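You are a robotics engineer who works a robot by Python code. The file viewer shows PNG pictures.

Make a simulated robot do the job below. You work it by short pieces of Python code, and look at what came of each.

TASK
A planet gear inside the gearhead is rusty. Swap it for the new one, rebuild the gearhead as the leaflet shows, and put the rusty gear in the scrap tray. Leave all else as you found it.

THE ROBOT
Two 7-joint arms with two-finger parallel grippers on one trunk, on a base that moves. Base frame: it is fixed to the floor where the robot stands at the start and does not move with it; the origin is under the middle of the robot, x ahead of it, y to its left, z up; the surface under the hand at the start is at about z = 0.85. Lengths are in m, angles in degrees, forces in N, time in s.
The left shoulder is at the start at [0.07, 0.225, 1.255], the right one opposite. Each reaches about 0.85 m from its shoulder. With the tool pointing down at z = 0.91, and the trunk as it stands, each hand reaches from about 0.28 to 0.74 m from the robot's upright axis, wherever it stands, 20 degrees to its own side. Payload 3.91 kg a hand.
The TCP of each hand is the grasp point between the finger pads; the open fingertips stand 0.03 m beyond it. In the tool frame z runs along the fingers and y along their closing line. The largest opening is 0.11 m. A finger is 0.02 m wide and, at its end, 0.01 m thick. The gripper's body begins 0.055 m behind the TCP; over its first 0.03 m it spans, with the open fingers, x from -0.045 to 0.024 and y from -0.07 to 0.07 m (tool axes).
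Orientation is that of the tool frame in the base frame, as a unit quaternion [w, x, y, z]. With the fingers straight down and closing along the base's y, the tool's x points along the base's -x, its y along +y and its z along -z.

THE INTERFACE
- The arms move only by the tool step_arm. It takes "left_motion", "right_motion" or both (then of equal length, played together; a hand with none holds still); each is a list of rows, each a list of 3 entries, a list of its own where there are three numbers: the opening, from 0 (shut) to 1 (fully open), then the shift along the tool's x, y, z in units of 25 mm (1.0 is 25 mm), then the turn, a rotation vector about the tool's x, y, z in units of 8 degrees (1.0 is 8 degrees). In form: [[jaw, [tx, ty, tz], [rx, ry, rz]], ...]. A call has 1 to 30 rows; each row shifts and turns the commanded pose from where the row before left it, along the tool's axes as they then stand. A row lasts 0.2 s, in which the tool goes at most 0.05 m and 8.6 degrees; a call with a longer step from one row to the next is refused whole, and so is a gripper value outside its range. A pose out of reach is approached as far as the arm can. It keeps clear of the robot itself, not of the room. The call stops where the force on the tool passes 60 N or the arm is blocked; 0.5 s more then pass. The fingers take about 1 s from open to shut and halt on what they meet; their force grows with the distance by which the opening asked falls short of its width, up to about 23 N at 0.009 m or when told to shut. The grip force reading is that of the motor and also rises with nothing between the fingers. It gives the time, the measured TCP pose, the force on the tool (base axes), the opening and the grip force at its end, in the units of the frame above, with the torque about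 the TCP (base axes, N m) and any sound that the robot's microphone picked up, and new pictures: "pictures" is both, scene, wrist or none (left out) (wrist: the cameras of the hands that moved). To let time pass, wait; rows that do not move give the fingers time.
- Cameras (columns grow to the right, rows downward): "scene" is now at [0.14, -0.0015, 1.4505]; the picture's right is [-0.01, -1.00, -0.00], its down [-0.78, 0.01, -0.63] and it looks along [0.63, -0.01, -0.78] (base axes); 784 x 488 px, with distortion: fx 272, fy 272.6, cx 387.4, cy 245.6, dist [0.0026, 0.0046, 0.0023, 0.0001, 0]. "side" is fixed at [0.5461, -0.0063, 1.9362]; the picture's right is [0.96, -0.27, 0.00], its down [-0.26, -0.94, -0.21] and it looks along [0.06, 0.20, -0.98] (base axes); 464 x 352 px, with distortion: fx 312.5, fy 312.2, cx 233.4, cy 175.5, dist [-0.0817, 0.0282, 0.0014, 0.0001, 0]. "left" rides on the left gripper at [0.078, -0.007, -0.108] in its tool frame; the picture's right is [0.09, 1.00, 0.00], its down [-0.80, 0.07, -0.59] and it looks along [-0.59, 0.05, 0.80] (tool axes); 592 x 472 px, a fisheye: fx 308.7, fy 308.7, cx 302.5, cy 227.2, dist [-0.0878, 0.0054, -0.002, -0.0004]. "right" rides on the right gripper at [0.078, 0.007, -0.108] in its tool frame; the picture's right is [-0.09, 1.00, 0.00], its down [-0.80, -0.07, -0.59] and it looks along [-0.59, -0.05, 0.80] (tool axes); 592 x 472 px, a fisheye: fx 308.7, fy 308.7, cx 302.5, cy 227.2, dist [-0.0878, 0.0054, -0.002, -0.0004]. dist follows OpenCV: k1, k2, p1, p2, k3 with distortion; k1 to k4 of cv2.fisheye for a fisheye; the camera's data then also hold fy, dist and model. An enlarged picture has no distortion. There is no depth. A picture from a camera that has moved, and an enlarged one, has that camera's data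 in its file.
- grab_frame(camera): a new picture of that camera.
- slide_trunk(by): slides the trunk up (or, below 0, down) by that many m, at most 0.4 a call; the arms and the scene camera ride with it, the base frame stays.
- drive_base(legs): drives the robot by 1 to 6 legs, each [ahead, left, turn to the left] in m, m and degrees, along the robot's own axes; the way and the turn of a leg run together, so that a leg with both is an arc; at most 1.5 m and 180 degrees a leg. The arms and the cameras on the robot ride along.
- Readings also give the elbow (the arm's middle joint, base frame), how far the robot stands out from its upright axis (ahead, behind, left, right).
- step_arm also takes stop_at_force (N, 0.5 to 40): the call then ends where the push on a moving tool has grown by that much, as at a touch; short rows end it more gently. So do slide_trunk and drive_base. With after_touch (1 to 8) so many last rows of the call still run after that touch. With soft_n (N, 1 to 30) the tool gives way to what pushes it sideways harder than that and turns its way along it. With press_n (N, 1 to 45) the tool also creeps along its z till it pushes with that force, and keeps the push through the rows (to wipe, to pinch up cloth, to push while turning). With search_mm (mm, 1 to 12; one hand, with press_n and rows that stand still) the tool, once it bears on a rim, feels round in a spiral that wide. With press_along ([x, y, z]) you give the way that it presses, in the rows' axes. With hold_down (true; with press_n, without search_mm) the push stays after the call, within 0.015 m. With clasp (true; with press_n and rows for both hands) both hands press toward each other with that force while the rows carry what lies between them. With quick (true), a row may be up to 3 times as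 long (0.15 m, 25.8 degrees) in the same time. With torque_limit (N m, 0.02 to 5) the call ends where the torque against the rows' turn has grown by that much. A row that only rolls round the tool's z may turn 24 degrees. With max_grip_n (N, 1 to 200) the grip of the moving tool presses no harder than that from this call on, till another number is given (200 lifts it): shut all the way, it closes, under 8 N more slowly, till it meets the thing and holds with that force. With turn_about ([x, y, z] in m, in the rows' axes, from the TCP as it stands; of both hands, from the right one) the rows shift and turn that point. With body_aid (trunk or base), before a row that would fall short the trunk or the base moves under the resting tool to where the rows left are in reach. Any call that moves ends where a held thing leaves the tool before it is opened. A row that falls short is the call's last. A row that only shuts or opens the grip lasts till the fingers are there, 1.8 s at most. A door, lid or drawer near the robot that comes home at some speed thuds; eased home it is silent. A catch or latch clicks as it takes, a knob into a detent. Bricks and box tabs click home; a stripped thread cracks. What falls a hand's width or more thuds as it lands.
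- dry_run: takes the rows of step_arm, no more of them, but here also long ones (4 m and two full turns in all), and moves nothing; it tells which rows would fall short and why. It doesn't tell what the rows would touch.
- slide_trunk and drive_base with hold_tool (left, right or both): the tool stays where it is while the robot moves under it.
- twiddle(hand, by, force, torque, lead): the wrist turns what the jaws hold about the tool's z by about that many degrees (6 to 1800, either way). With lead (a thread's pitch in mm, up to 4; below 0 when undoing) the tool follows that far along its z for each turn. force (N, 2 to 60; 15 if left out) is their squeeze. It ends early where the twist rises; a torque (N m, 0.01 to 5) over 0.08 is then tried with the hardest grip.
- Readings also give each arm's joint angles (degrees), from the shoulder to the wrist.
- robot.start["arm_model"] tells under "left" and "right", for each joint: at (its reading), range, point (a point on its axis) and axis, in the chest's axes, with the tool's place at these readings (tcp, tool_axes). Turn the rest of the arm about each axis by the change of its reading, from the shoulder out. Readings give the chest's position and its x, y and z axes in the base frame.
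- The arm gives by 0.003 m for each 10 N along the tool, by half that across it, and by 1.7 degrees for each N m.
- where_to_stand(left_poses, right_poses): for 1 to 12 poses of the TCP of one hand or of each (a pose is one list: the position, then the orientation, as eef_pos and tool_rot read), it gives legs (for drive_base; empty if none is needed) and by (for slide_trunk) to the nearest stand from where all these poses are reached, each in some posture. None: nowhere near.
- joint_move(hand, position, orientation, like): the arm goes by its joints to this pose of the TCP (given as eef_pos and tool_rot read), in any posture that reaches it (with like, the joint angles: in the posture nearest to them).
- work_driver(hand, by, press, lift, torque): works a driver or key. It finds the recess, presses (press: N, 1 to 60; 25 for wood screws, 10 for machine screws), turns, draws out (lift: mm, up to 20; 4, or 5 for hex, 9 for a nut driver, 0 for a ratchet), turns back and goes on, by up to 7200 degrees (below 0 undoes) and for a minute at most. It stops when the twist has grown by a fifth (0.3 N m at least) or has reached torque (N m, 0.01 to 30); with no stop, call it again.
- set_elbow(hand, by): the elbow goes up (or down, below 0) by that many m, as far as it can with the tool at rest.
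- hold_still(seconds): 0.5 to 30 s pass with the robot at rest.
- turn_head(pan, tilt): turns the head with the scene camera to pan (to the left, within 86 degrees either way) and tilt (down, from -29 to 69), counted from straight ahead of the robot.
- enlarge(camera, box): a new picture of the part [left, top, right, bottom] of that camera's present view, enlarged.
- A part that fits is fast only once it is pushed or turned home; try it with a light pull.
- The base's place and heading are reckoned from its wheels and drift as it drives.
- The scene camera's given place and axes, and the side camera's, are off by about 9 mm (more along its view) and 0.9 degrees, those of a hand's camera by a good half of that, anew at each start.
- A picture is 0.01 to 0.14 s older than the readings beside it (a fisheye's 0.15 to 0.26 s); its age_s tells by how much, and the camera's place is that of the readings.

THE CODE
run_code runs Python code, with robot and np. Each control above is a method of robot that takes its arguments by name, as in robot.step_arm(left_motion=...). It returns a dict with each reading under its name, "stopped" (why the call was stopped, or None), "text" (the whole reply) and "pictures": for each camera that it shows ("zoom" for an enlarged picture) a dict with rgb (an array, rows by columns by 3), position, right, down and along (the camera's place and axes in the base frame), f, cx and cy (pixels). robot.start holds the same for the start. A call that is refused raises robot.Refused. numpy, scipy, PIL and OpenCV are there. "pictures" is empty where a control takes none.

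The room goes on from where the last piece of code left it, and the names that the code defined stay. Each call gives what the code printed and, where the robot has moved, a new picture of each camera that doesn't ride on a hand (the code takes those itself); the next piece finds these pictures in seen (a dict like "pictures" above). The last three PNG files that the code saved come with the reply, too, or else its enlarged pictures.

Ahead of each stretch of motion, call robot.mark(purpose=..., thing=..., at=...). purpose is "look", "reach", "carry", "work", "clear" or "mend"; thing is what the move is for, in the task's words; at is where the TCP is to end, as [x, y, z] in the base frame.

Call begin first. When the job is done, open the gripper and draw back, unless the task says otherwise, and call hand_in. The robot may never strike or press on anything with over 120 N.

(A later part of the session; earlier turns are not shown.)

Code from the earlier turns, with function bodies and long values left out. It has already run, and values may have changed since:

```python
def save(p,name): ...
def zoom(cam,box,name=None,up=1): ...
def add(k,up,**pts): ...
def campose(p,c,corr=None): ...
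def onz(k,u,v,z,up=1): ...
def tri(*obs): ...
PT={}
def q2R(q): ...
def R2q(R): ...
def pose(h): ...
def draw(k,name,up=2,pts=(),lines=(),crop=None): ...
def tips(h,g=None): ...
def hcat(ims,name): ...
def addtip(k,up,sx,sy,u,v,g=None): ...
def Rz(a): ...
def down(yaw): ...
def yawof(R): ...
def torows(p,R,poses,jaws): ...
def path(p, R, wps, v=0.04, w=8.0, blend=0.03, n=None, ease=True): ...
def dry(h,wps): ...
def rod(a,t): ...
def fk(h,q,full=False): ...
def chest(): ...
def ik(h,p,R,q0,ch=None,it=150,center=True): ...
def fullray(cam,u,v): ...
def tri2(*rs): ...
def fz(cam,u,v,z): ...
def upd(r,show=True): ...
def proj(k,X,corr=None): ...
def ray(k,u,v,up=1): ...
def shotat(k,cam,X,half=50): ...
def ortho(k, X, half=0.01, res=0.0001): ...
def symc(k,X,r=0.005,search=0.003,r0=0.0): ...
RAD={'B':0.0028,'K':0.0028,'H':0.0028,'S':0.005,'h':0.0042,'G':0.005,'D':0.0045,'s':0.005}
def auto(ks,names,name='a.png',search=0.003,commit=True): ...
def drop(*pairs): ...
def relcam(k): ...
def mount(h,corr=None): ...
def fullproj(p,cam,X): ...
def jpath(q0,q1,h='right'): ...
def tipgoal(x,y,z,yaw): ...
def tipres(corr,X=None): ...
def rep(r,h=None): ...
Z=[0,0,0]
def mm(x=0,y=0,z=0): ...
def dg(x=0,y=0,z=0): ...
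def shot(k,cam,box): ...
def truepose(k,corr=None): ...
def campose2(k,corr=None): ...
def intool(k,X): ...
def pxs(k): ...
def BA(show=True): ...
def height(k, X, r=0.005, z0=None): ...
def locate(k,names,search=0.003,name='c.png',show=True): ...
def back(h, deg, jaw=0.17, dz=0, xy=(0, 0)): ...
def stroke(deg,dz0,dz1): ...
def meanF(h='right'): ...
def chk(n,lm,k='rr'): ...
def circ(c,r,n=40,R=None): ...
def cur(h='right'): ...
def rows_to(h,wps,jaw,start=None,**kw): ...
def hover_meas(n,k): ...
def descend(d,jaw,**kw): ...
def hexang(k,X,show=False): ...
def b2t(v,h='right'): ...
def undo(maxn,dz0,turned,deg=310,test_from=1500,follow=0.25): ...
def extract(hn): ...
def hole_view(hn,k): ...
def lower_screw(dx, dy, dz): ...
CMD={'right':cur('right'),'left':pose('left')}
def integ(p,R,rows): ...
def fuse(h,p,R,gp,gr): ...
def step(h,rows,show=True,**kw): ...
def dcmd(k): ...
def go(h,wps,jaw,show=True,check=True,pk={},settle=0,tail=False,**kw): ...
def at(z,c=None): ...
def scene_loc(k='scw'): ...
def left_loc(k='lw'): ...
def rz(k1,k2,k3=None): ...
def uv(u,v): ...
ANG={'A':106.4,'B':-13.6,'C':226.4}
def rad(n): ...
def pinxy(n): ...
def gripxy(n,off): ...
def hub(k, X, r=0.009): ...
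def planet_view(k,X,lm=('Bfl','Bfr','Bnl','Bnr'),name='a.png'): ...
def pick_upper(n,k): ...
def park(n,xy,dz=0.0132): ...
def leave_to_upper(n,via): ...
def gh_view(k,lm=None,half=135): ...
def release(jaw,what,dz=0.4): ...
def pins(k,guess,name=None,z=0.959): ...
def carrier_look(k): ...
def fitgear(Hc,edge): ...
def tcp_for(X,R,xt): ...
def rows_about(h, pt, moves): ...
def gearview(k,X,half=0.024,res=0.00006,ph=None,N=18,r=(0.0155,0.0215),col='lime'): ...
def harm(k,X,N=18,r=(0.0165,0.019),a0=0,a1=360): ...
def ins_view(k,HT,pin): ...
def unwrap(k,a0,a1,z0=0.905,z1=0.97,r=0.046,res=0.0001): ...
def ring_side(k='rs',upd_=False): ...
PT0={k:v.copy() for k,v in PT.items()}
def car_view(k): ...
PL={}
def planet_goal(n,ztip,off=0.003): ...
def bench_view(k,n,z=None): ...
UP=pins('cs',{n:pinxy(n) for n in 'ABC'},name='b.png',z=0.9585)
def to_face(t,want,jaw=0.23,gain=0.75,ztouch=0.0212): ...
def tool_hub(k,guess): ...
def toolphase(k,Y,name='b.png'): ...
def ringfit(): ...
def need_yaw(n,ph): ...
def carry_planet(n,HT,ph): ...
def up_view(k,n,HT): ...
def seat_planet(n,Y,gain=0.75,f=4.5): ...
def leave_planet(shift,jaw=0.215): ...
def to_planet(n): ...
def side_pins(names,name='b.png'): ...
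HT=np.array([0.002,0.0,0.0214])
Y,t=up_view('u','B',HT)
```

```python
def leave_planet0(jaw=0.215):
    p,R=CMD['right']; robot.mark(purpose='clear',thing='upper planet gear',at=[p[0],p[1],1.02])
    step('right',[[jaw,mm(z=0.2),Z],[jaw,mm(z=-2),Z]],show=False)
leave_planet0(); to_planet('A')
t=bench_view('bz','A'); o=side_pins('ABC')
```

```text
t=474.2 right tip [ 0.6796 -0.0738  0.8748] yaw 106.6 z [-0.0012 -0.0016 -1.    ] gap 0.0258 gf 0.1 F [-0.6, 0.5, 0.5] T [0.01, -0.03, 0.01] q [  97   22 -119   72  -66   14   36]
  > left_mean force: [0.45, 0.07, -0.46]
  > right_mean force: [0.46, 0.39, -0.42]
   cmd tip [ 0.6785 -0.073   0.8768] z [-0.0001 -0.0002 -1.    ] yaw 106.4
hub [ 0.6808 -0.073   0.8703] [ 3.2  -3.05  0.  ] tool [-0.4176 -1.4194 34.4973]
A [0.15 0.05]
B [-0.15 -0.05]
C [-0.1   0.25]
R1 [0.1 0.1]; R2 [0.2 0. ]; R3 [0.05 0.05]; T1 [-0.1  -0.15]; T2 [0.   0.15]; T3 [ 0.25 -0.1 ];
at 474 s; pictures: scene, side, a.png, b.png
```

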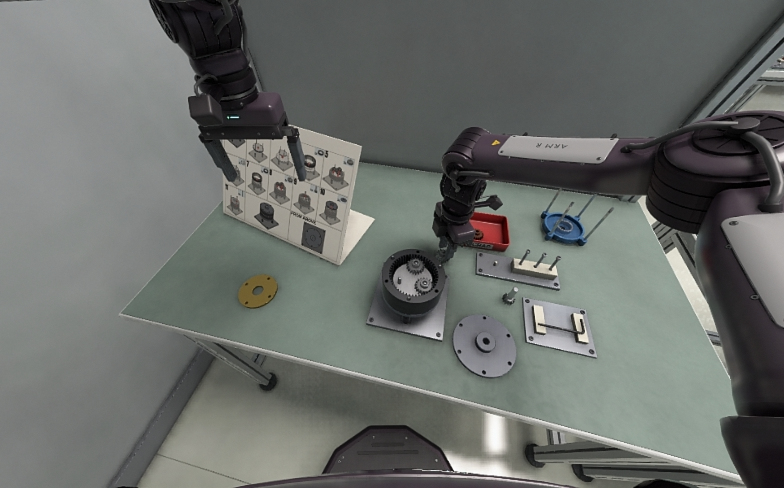

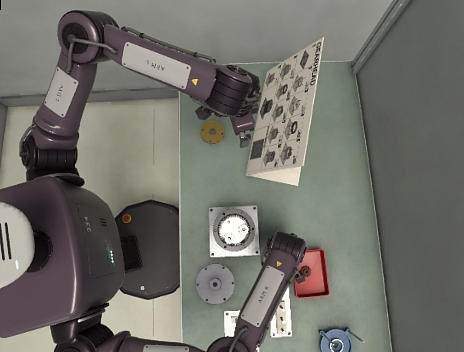

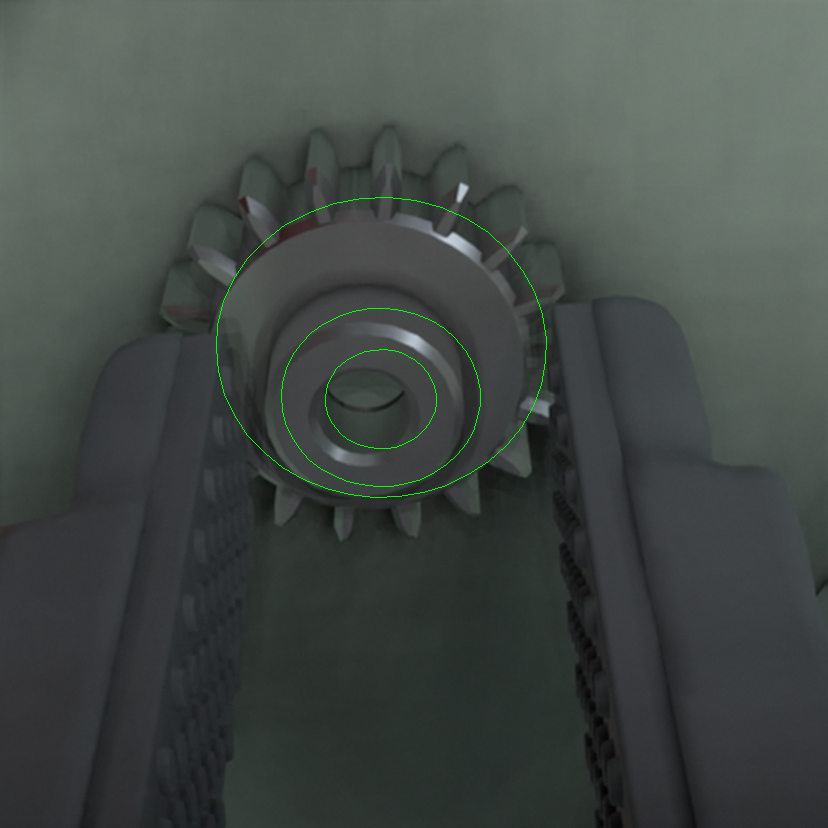

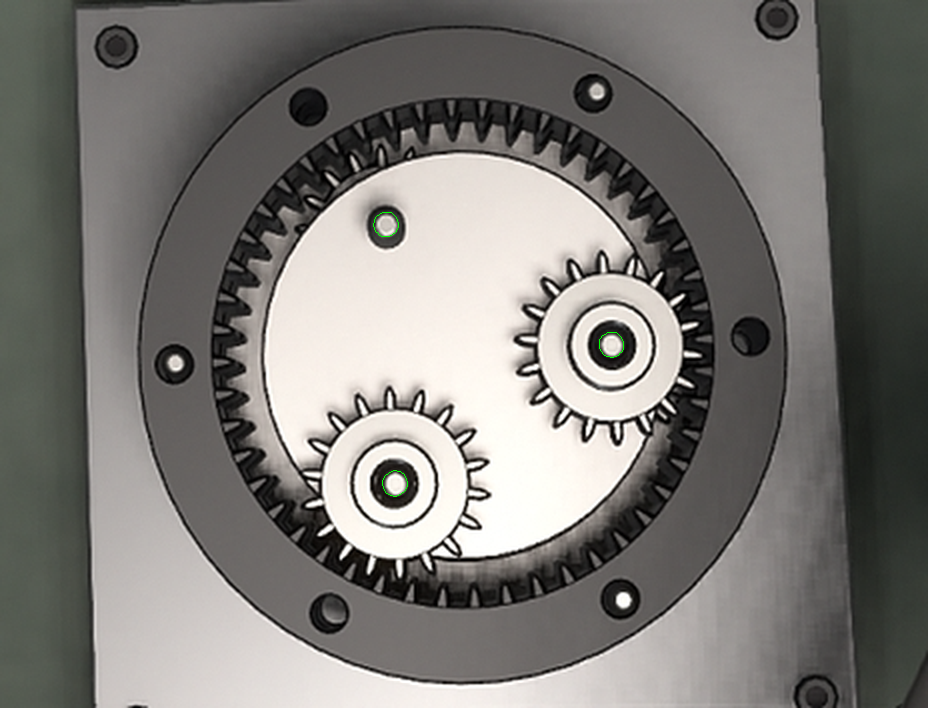

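```python
Y=onz('bz',365,415,0.8703,1.4); print(Y,intool('bz',Y)*1000)
shotat('bz2','right',Y,65); Y2=symc('bz2',Y,0.009,0.001,r0=0.0035); t=intool('bz2',Y2); print(Y2,t*1000)
draw('bz2','a.png',1.4,lines=[circ(Y2,0.0088),circ(Y2,0.0049),circ(Y2+[0,0,-0.0088],0.0152)])
shotat('qA','scene',PL['A'][0],22); draw('qA','b.png',1.2,lines=[circ(PL['A'][0],0.0088),circ(PL['A'][0]+[0,0,-0.0088],0.0152)])
```

```text
[ 0.6819 -0.0713  0.8703] [-1.7555 -2.9512 34.4932]
[ 0.6822 -0.0718  0.8703] [-1.2244 -3.1583 34.4935]
at 474 s; pictures: a.png, b.png
```

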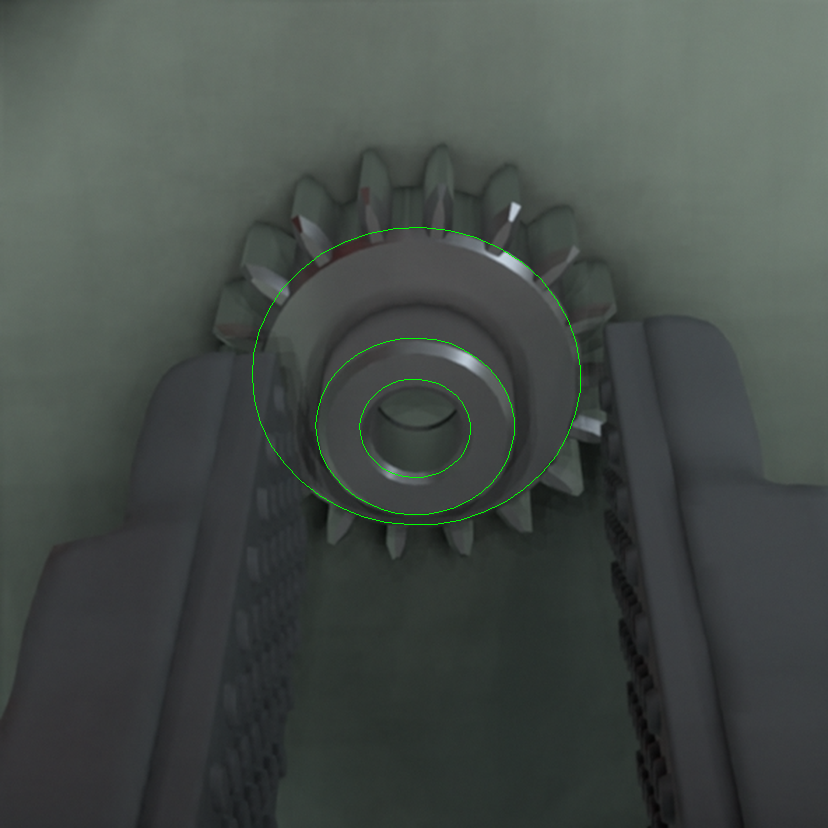

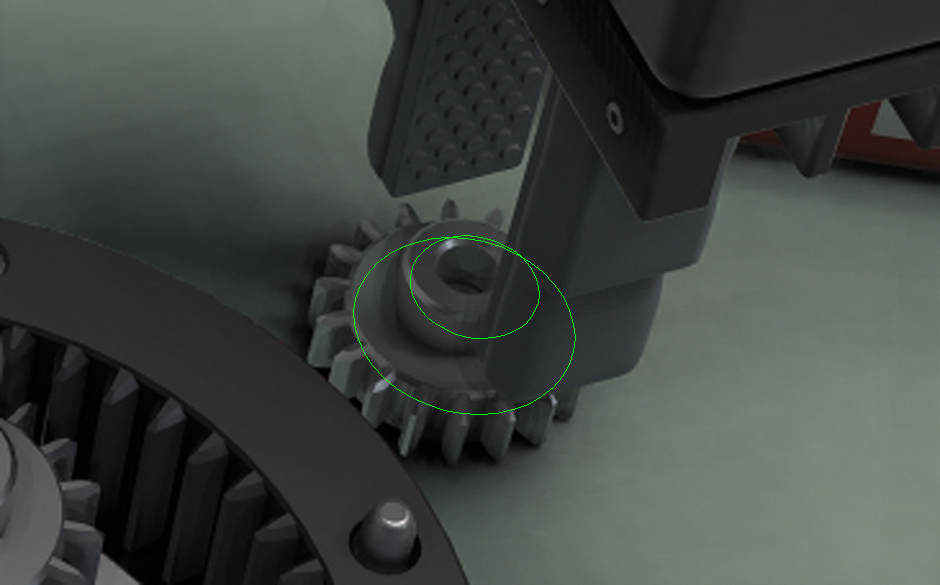

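```python
r=to_face(np.array([-0.0016,-0.0031,0.035]),-0.0028,gain=0.8)
t,Y=tool_hub('bz',np.array([-0.003,0,0.0214]))
if abs(t[0]+0.003)<0.0012 and abs(t[1])<0.0012:
    r=step('right',[[0,Z,Z],[0,Z,Z]]); t,Y=tool_hub('bz',t); ph=toolphase('bz',Y)
```

```text
t=476.6 right tip [ 0.683  -0.0733  0.8621] yaw 106.6 z [-0.0012 -0.0016 -1.    ] gap 0.0258 gf 0.0 F [-0.2, 0.2, -0.3] T [0.01, 0.01, -0.01] q [  97   20 -122   71  -64   15   36]
  > stopped in row 5 (right hand): the force on the tool changed by as much as was asked; the commanded pose now lies on the row's line, as far along as the tool got
   cmd tip [ 0.6813 -0.0734  0.8621] z [-0.0003 -0.0004 -1.    ] yaw 106.4
hub in tool [-2.2457 -1.1318 21.3991]
t=477.5 right tip [ 0.683  -0.0732  0.8626] yaw 106.6 z [-0.0012 -0.0016 -1.    ] gap 0.0165 gf 23.0 F [0.3, -0.2, 0.4] T [0.01, -0.02, -0.03] q [  97   20 -122   71  -64   15   36]
  > left_mean force: [0.07, -0.23, -0.11]
  > right_mean force: [0.4, -0.03, 0.27]
   cmd tip [ 0.6814 -0.0733  0.8622] z [-0.0004 -0.0005 -1.    ] yaw 106.5
hub in tool [-1.8601  0.0264 21.4014]
phase rel. nominal: far -1.6 (0.16) near -2.3 (0.05)
at 478 s; pictures: scene, side, a.png, b.png
```

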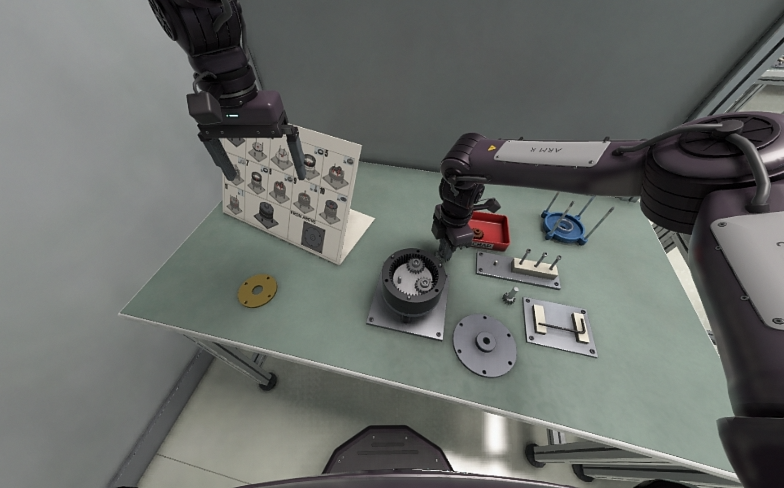

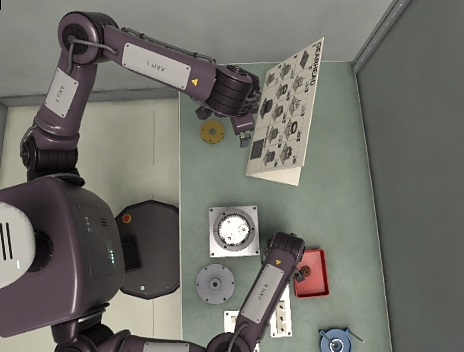

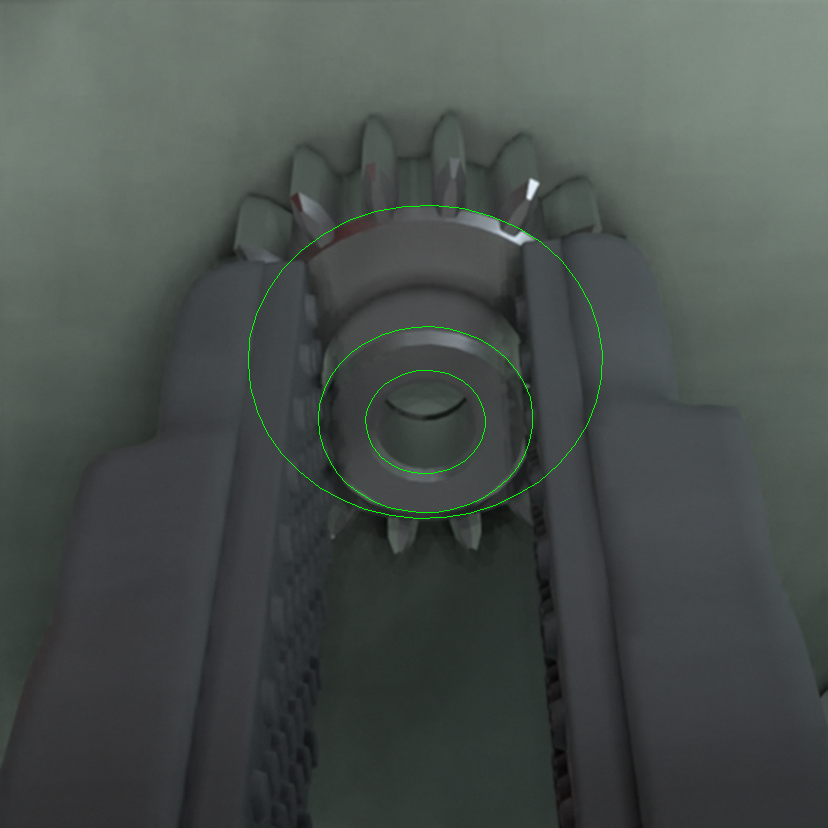

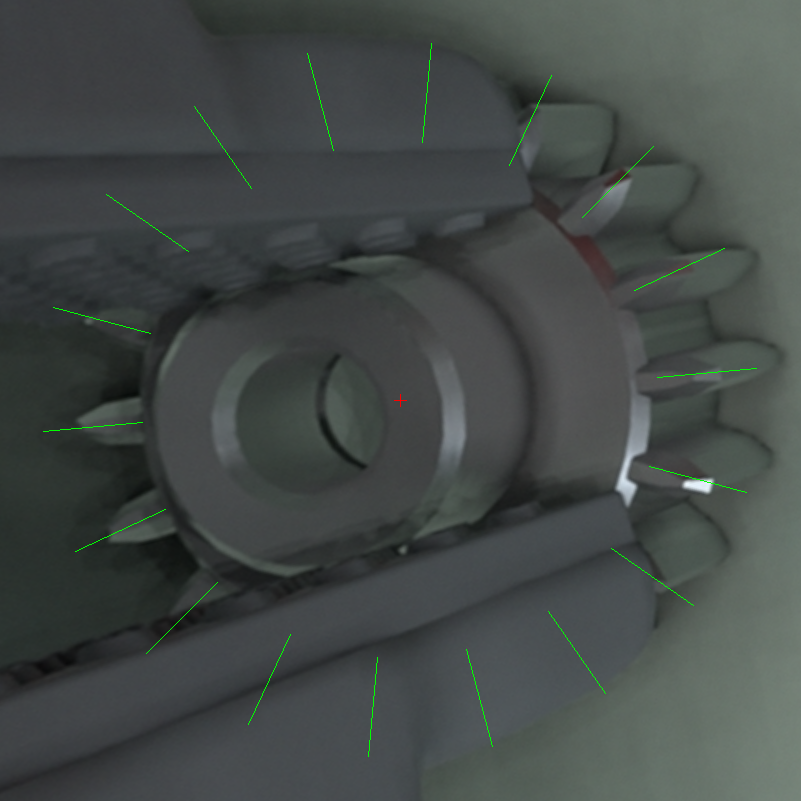

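```python
HT=np.array([-0.0025,0.0,0.0214])
Rn=carry_planet('A',HT,-2.2)
Y,t=up_view('u','A',HT); toolphase('u_z',Y)
p,R=truepose('u_w'); Y=p+R@HT; print((Y[:2]-UP['A'][:2])*1000)
```

```text
gap dir 2.9638434188095744 radial 18.230840932380385
111.56384341880958 [0.5499 0.0519 0.0214]
t=481.2 right tip [0.5496 0.0513 0.9762] yaw 111.4 z [ 0.0006  0.0044 -1.    ] gap 0.0161 gf 23.0 F [-0.4, -0.4, -0.4] T [-0.02, 0.03, 0.01] q [ 112   16 -112  103  -70   17   64]
  > left_mean force: [0.15, -0.3, 0.22]
  > right_mean force: [-0.28, -0.13, -1.04]
   cmd tip [0.5499 0.0518 0.9774] z [ 0.0001  0.0005 -1.    ] yaw 111.5
locate u_w corr [-0.7 -0.1  0.4] [ 0.05  0.02 -0.04] R1:10.3 R2:0.1 R3:0.4 T3:0.1 Bfr:0.1 Bnr:0.8 tip [0.5489 0.0512 0.9766] z [ 0.0002  0.0053 -1.    ]
true-cmd (tip) mm [-1.  -0.6 -0.8] rot [ 0.27 -0.01 -0.14]
hub [0.5482 0.0531 0.9852] [-2.1194 -0.0119 21.3982] vs pin [-0.8202 -1.0625] yaw 111.4
phase rel. nominal: far -2.3 (0.26) near -2.5 (0.02)
[-0.9702 -0.7125]
at 481 s; pictures: scene, side, a.png, b.png
```

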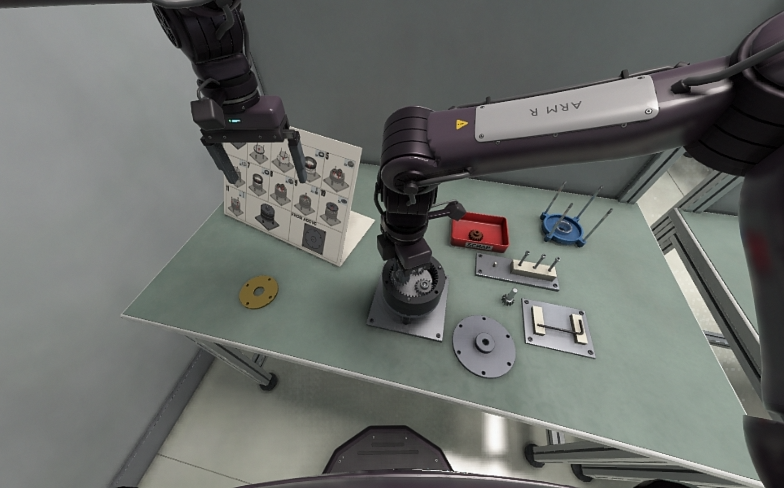

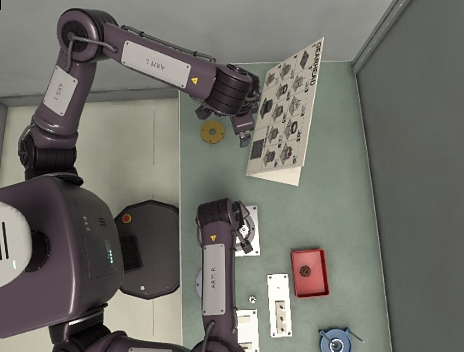

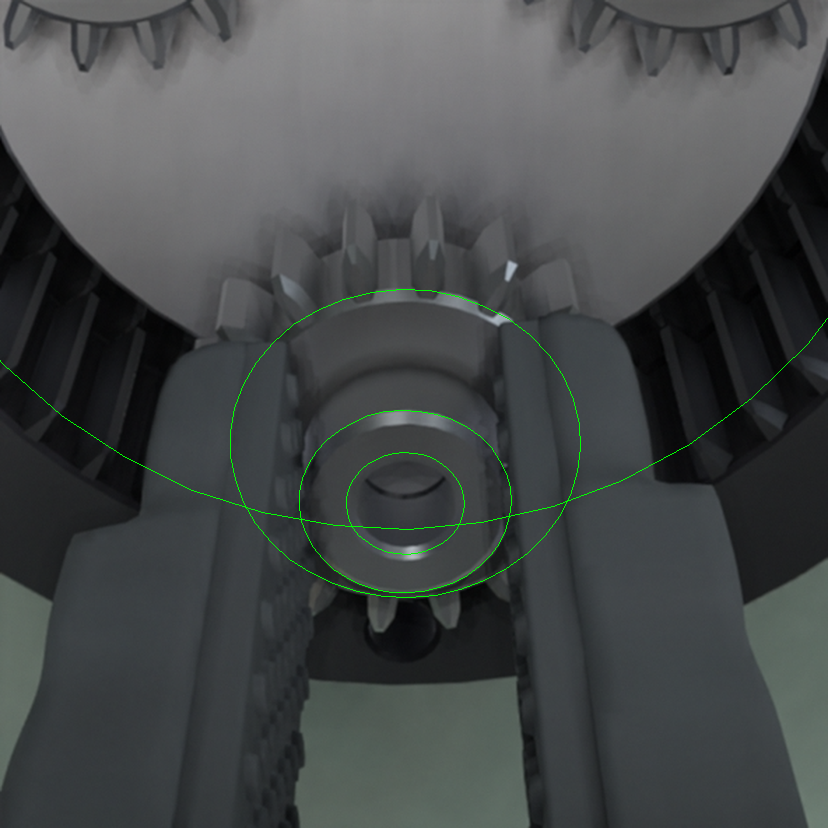

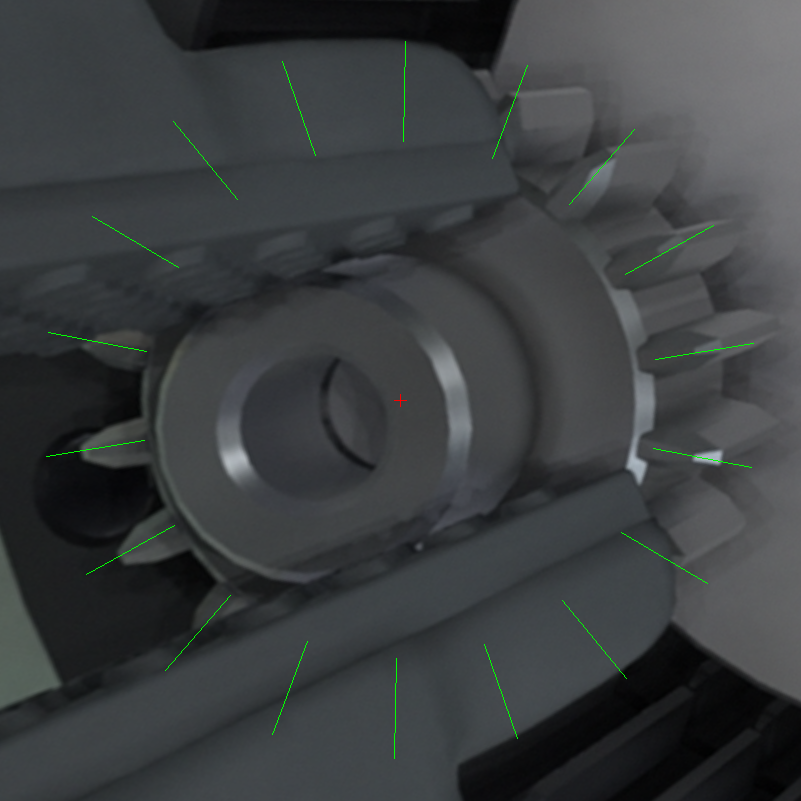

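```python
r=seat_planet('A',Y,gain=0.6)
Y,t=up_view('u','A',HT)
```

```text
t=484.8 right tip [0.5502 0.0515 0.9545] yaw 111.4 z [-0.0005  0.0028 -1.    ] gap 0.0161 gf 23.2 F [0.5, 0.9, -1.7] T [-0.02, 0.0, -0.04] q [ 111   15 -115  102  -67   15   64]
  > stopped in row 15 (right hand): the force on the tool changed by as much as was asked; the commanded pose now lies on the row's line, as far along as the tool got
   cmd tip [0.5505 0.0523 0.9545] z [ 0.0001  0.0005 -1.    ] yaw 111.5
locate u_w corr [-0.5  0.1 -1. ] [0.08 0.01 0.01] R1:0.2 R2:0.2 R3:0.7 T3:0.4 Bnr:0.7 tip [0.5497 0.0516 0.9535] z [-0.0007  0.0042 -1.    ]
true-cmd (tip) mm [-0.8 -0.7 -1. ] rot [ 0.21  0.04 -0.1 ]
hub [0.5488 0.0535 0.9621] [-2.0911  0.0532 21.3982] vs pin [-0.1229 -0.6904] yaw 111.5
at 485 s; pictures: scene, side, a.png
```

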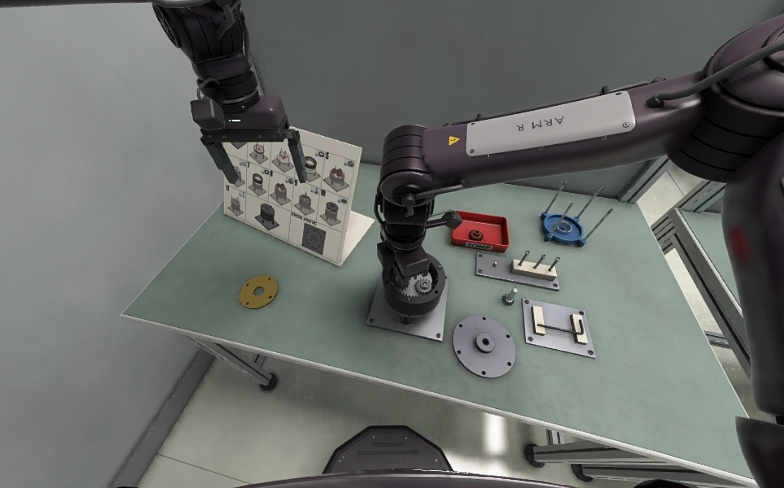

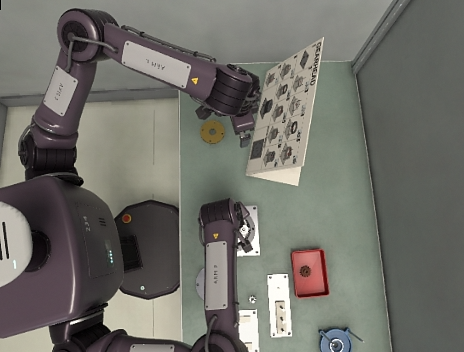

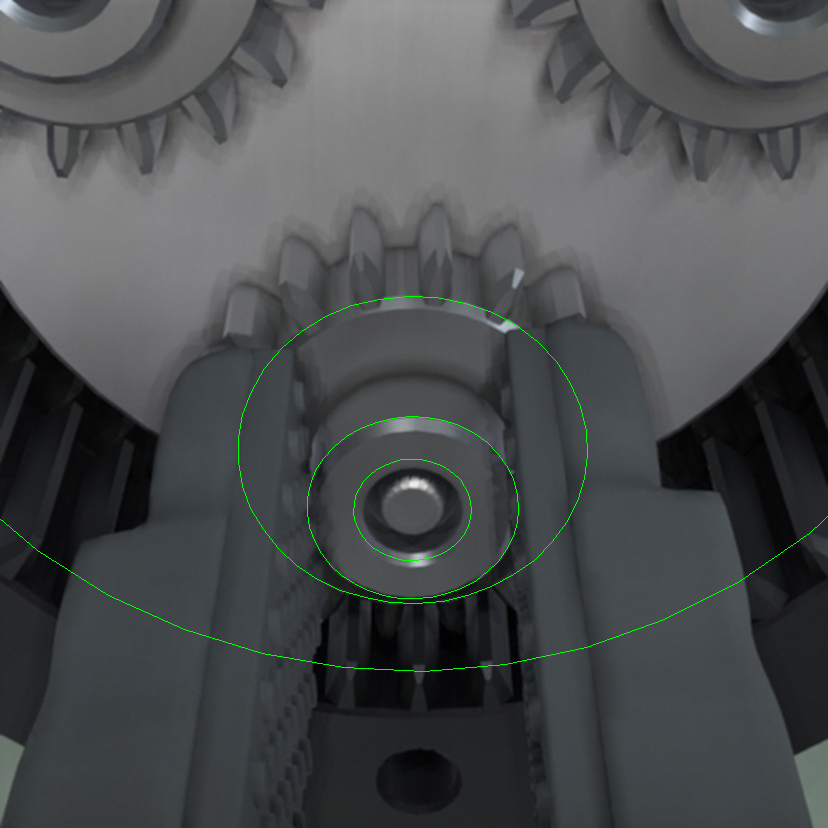

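```python
robot.mark(purpose='work',thing='upper planet gear',at=list(CMD['right'][0]))
rows=rows_about('right',HT,[(0,[0,0,0],[0,0,-1.5])]*3)+[[0,Z,Z]]*2
r=step('right',rows,stop_at_force=7)
shotat('r_w','right',at(0.93),135)
locate('r_w',['T1','T2','T3','Bfr','Bnr'],name=None)
for n in('R1','R2','R3'): print(n,(symc('r_w',PT[n],RAD['R'],0.002)-PT0[n])*1000)
draw('r_w','a.png',1.6)
```

```text
t=485.9 right tip [0.5486 0.0526 0.9526] yaw 107.0 z [-0.0028 -0.0004 -1.    ] gap 0.0161 gf 23.1 F [-1.3, -2.5, -1.2] T [-0.1, 0.05, 0.09] q [ 110   15 -114  102  -68   15   68]
  > left_mean force: [0.16, 0.21, 0.0]
  > right_mean force: [-1.78, -1.42, -1.49]
   cmd tip [0.5503 0.0522 0.9545] z [ 0.0001  0.0005 -1.    ] yaw 107.0
locate r_w corr [ 0.5 -0.6  0.6] [-0.18 -0.13 -0.07] T1:0.3 T2:0.3 T3:0.6 Bfr:1.2 Bnr:0.6 tip [0.5492 0.0519 0.9532] z [-0.0005 -0.0035 -1.    ]
R1 [-0.1  -0.45  0.  ]
R2 [-0.45  0.05  0.  ]
R3 [0.  0.2 0. ]
at 486 s; pictures: scene, side, a.png
```

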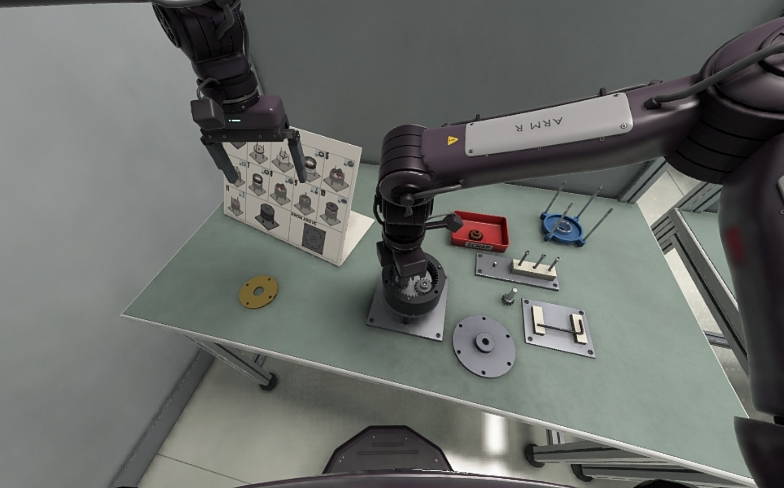

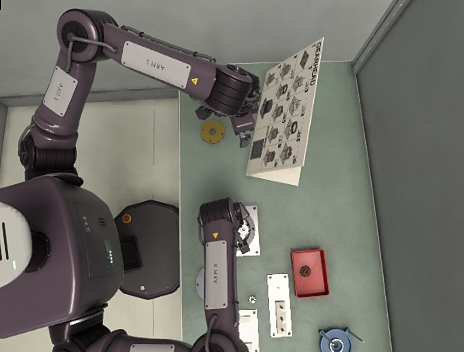

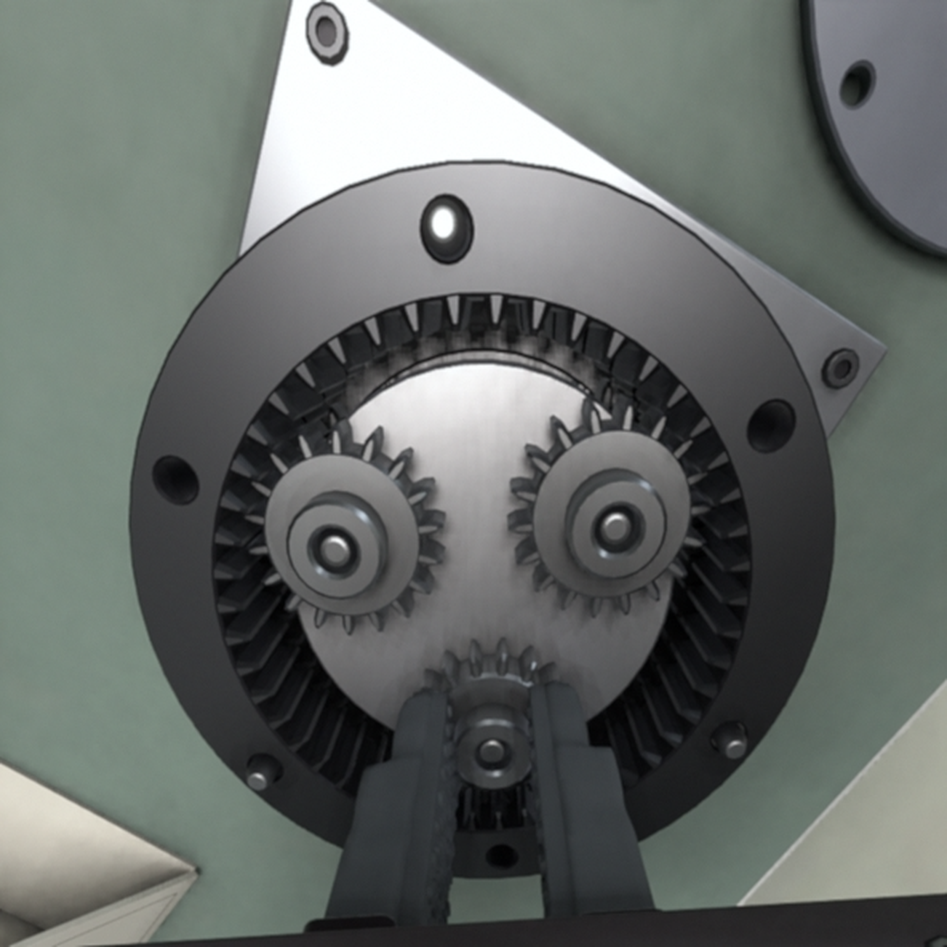

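```python
X=np.array([0.5524,-0.208,0.904]); scene_loc()
shotat('s_sd','side',X,14); shotat('s_sc','scene',X-[0,0,0.02],22)
a=symc('s_sd',X,0.0055,0.003); b=symc('s_sc',X,0.0055,0.003); print(a,b)
Xg=np.r_[a[:2],0.8612]
ph=harm('s_sd',Xg,12,(0.0102,0.012)); print(ph, 106.4%30)
hcat([gearview('s_sd',Xg,0.018,0.00006,ph=ph[0],N=12,r=(0.0095,0.015)),gearview('s_sc',Xg,0.018,0.00006,ph=ph[0],N=12,r=(0.0095,0.015))],'a.png')
draw('s_sc','b.png',1.2,lines=[circ(b,0.005)])
```

```text
locate scw corr [-0.2 -0.  -0.1] [-0.01  0.05  0.05] Bnl:0.4 Bnr:0.3 Hnl:0.2 Hfl:0.1 Hnr:0.1 Kfl:0.4
[ 0.5533 -0.2065  0.904 ] [ 0.5516 -0.2055  0.904 ]
(np.float64(16.654269748322072), np.float64(0.23008394997493167)) 16.400000000000006
at 486 s; pictures: a.png, b.png
```

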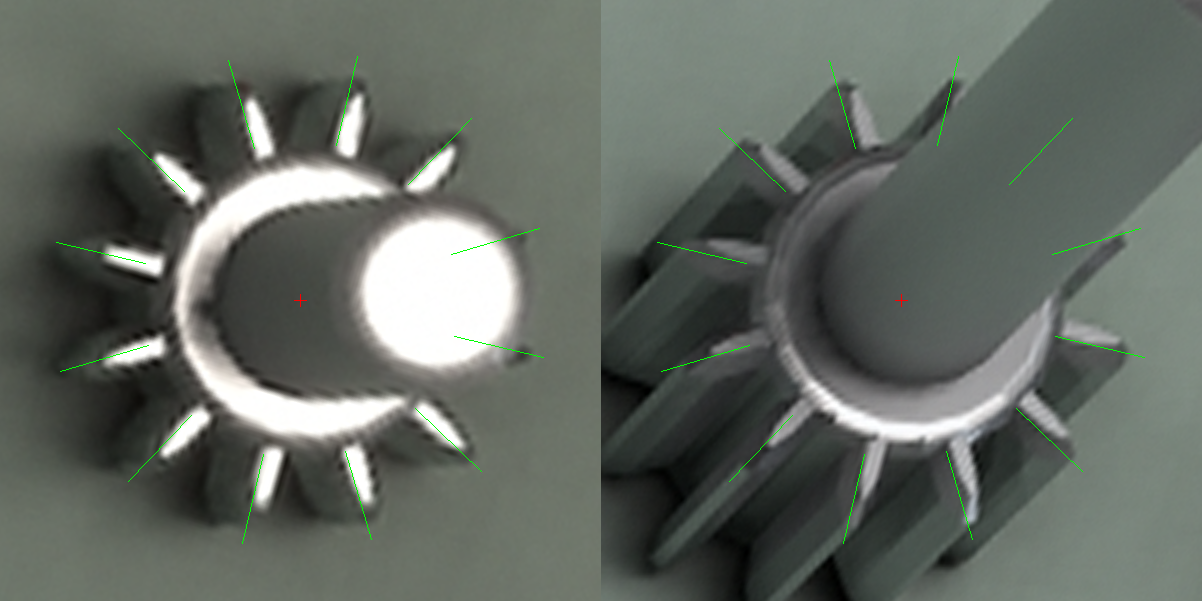

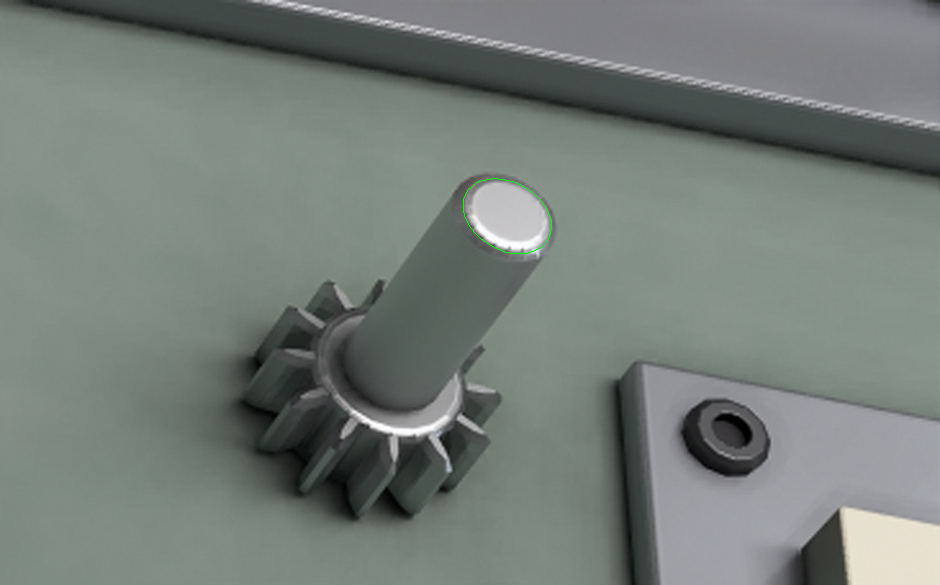

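```python
SUNP=np.array([0.5534,-0.207,0.9018]); Rs=down(166.4)
leave_planet0()
p,R=CMD['right']
robot.mark(purpose='reach',thing='input sun gear',at=[SUNP[0],SUNP[1],0.9122])
go('right',[(np.r_[p[:2],1.025],R),(np.array([0.553,-0.10,1.03]),down(150)),(np.r_[SUNP[:2]+[0,0.008],0.985],Rs),(np.r_[SUNP[:2],0.945],Rs),tipgoal(*SUNP[:2],0.8822,166.4)],([0,0.3,0.7,1],[0.215,0.215,0.3,0.3]),tail=True,settle=2)
shotat('s_w','right',SUNP,135); locate('s_w',['Hnl','Hfl','Kfl','Hnr'],name=None); dcmd('s_w')
shotat('s_z','right',SUNP-[0,0,0.012],65); Y=symc('s_z',SUNP,0.0055,0.004); print(Y,intool('s_z',Y)*1000)
draw('s_z','a.png',1.4,lines=[circ(Y,0.0048),circ(np.r_[Y[:2],0.8612],0.0085)])
o=side_pins('ABC'); 
for n in 'ABC': print(n,harm('cs',np.r_[UP[n][:2],0.9525],r=(0.016,0.018),a0=ANG[n]+100,a1=ANG[n]+260))
gearview('cs',at(0.9525),0.055,0.0001).save('b.png')
```

```text
t=491.6 right tip [ 0.5548 -0.2058  0.8817] yaw 166.1 z [ 0. -0. -1.] gap 0.0331 gf 0.0 F [-0.4, -0.4, 0.5] T [0.0, 0.0, 0.0] q [ 106   56 -126  107  -66    2  -27]
  > left_mean force: [-0.07, -0.25, 0.03]
  > right_mean force: [-0.02, -0.07, 0.01]
   cmd tip [ 0.5535 -0.2069  0.8822] z [ 0. -0. -1.] yaw 166.4
locate s_w corr [-1.  -1.2  0.6] [-0.04  0.03 -0.02] Kfl:0.3 tip [ 0.5537 -0.207   0.8823] z [-0.0005 -0.0007 -1.    ]
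true-cmd (tip) mm [ 0.2 -0.1  0.2] rot [-0.04  0.03 -0.28]
[ 0.5522 -0.2051  0.9018] [-2.0018 -1.4187 10.5267]
A [-0.1  0.4]
B [-0.3   0.35]
C [-0.2  0.6]
R1 [0.4  0.25]; R2 [ 0.3  -0.05]; R3 [0.1  0.25]; T1 [-0.1  -0.15]; T2 [0.   0.15]; T3 [ 0.25 -0.1 ]; 
moved R1
moved R2
A (np.float64(4.018633256091186), np.float64(0.19468886043277772))
B (np.float64(8.781209454914096), np.float64(0.08330397468956122))
C (np.float64(8.783575159170773), np.float64(0.11549086258489279))
at 492 s; pictures: scene, side, a.png, b.png
```

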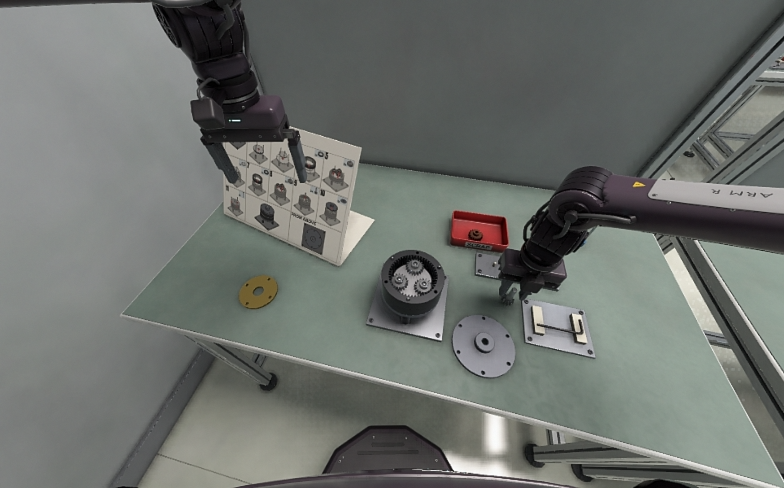

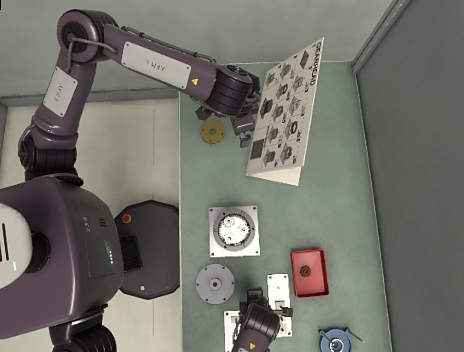

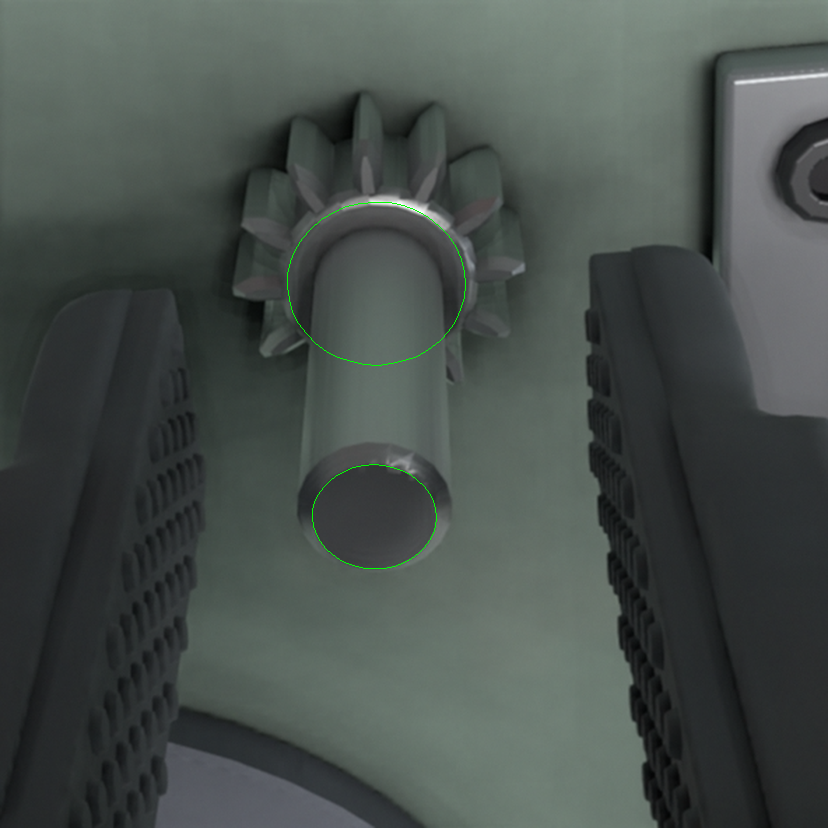

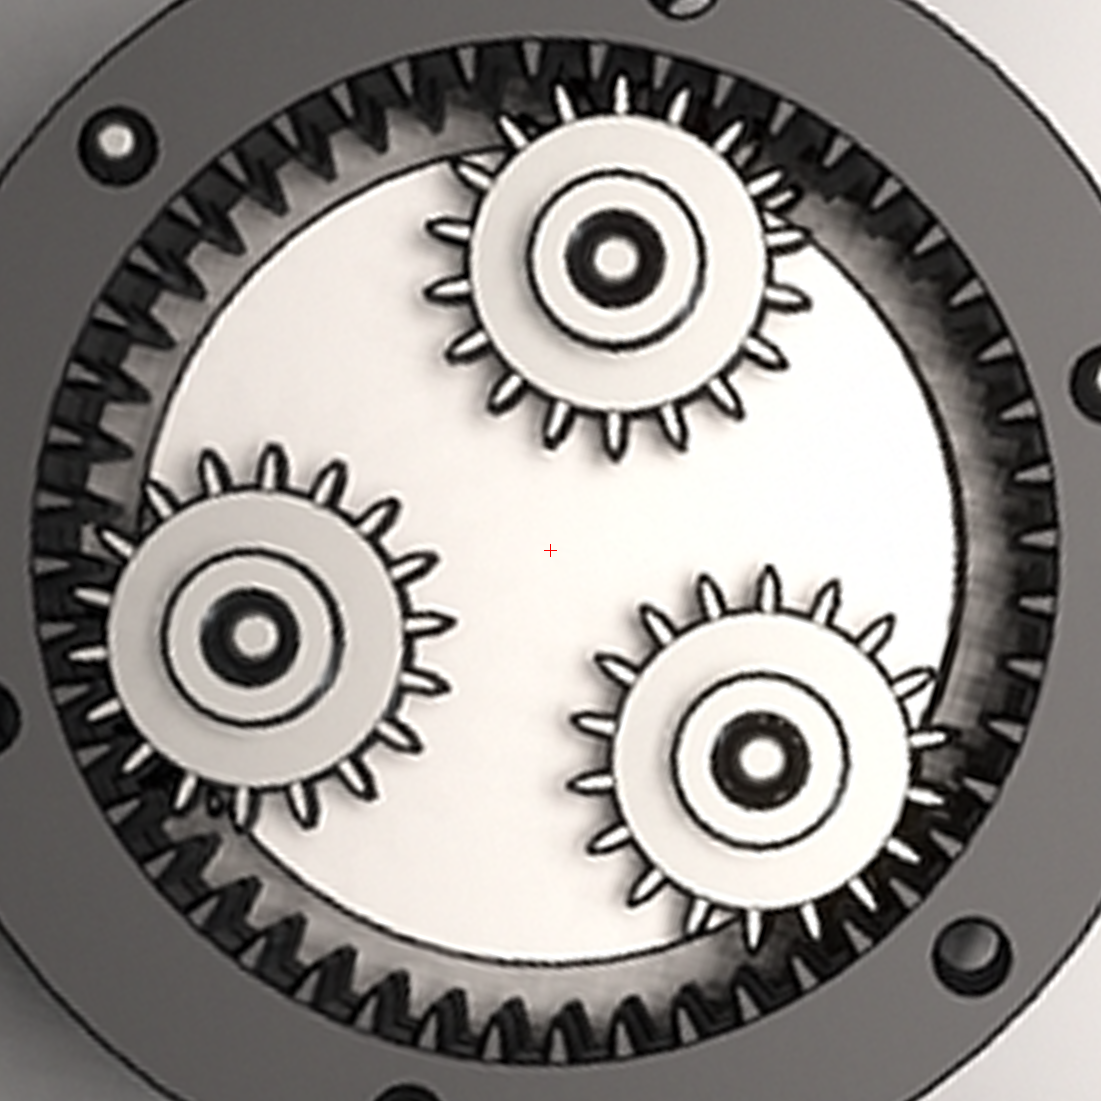

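```python
for n in('R1','R2','R3'): PT[n][:2]=o[n][:2]-[0.0001,0.00005]
r=step('right',[[0.24,mm(-1.0,-0.7,0),Z],[0.18,mm(-0.6,-0.5,0),Z],[0.15,Z,Z],[0,Z,Z],[0,Z,Z]])
def sun_view(k,zt=0.0105,name='a.png'):
    p,R=pose('right'); shotat(k,'right',p+R@[0,0,0.025],60); p,R=truepose(k); Y=symc(k,p+R@[0,0,zt],0.0055,0.003); t=intool(k,Y); print('shaft top in tool',t*1000)
    Xg=p+R@(t+[0,0,0.0406]); yw=yawof(R); h_=harm(k,Xg,12,(0.0102,0.012),a0=yw+90,a1=yw+270); print('phase rel',(h_[0]-yw+15)%30-15,h_[1])
    hcat([draw(k,None,1.3,lines=[circ(Y,0.0048),circ(Xg,0.0085)]),gearview(k,Xg,0.02,0.00006,ph=yw,N=12,r=(0.0095,0.016))],name); return t
t=sun_view('s_z')
```

```text
t=493.2 right tip [ 0.5523 -0.2049  0.8807] yaw 166.2 z [-0.0035  0.0044 -1.    ] gap 0.0108 gf 23.2 F [0.1, -0.5, 0.1] T [-0.01, 0.03, -0.02] q [ 106   56 -126  107  -66    2  -27]
  > left_mean force: [0.12, -0.39, 0.14]
  > right_mean force: [-0.1, -0.11, 0.09]
   cmd tip [ 0.5522 -0.2053  0.882 ] z [-0.0004  0.0005 -1.    ] yaw 166.3
shaft top in tool [ 0.9712 -0.2382 10.4965]
phase rel 0.3503768088612844 0.07712329502963157
at 493 s; pictures: scene, side, a.png
```

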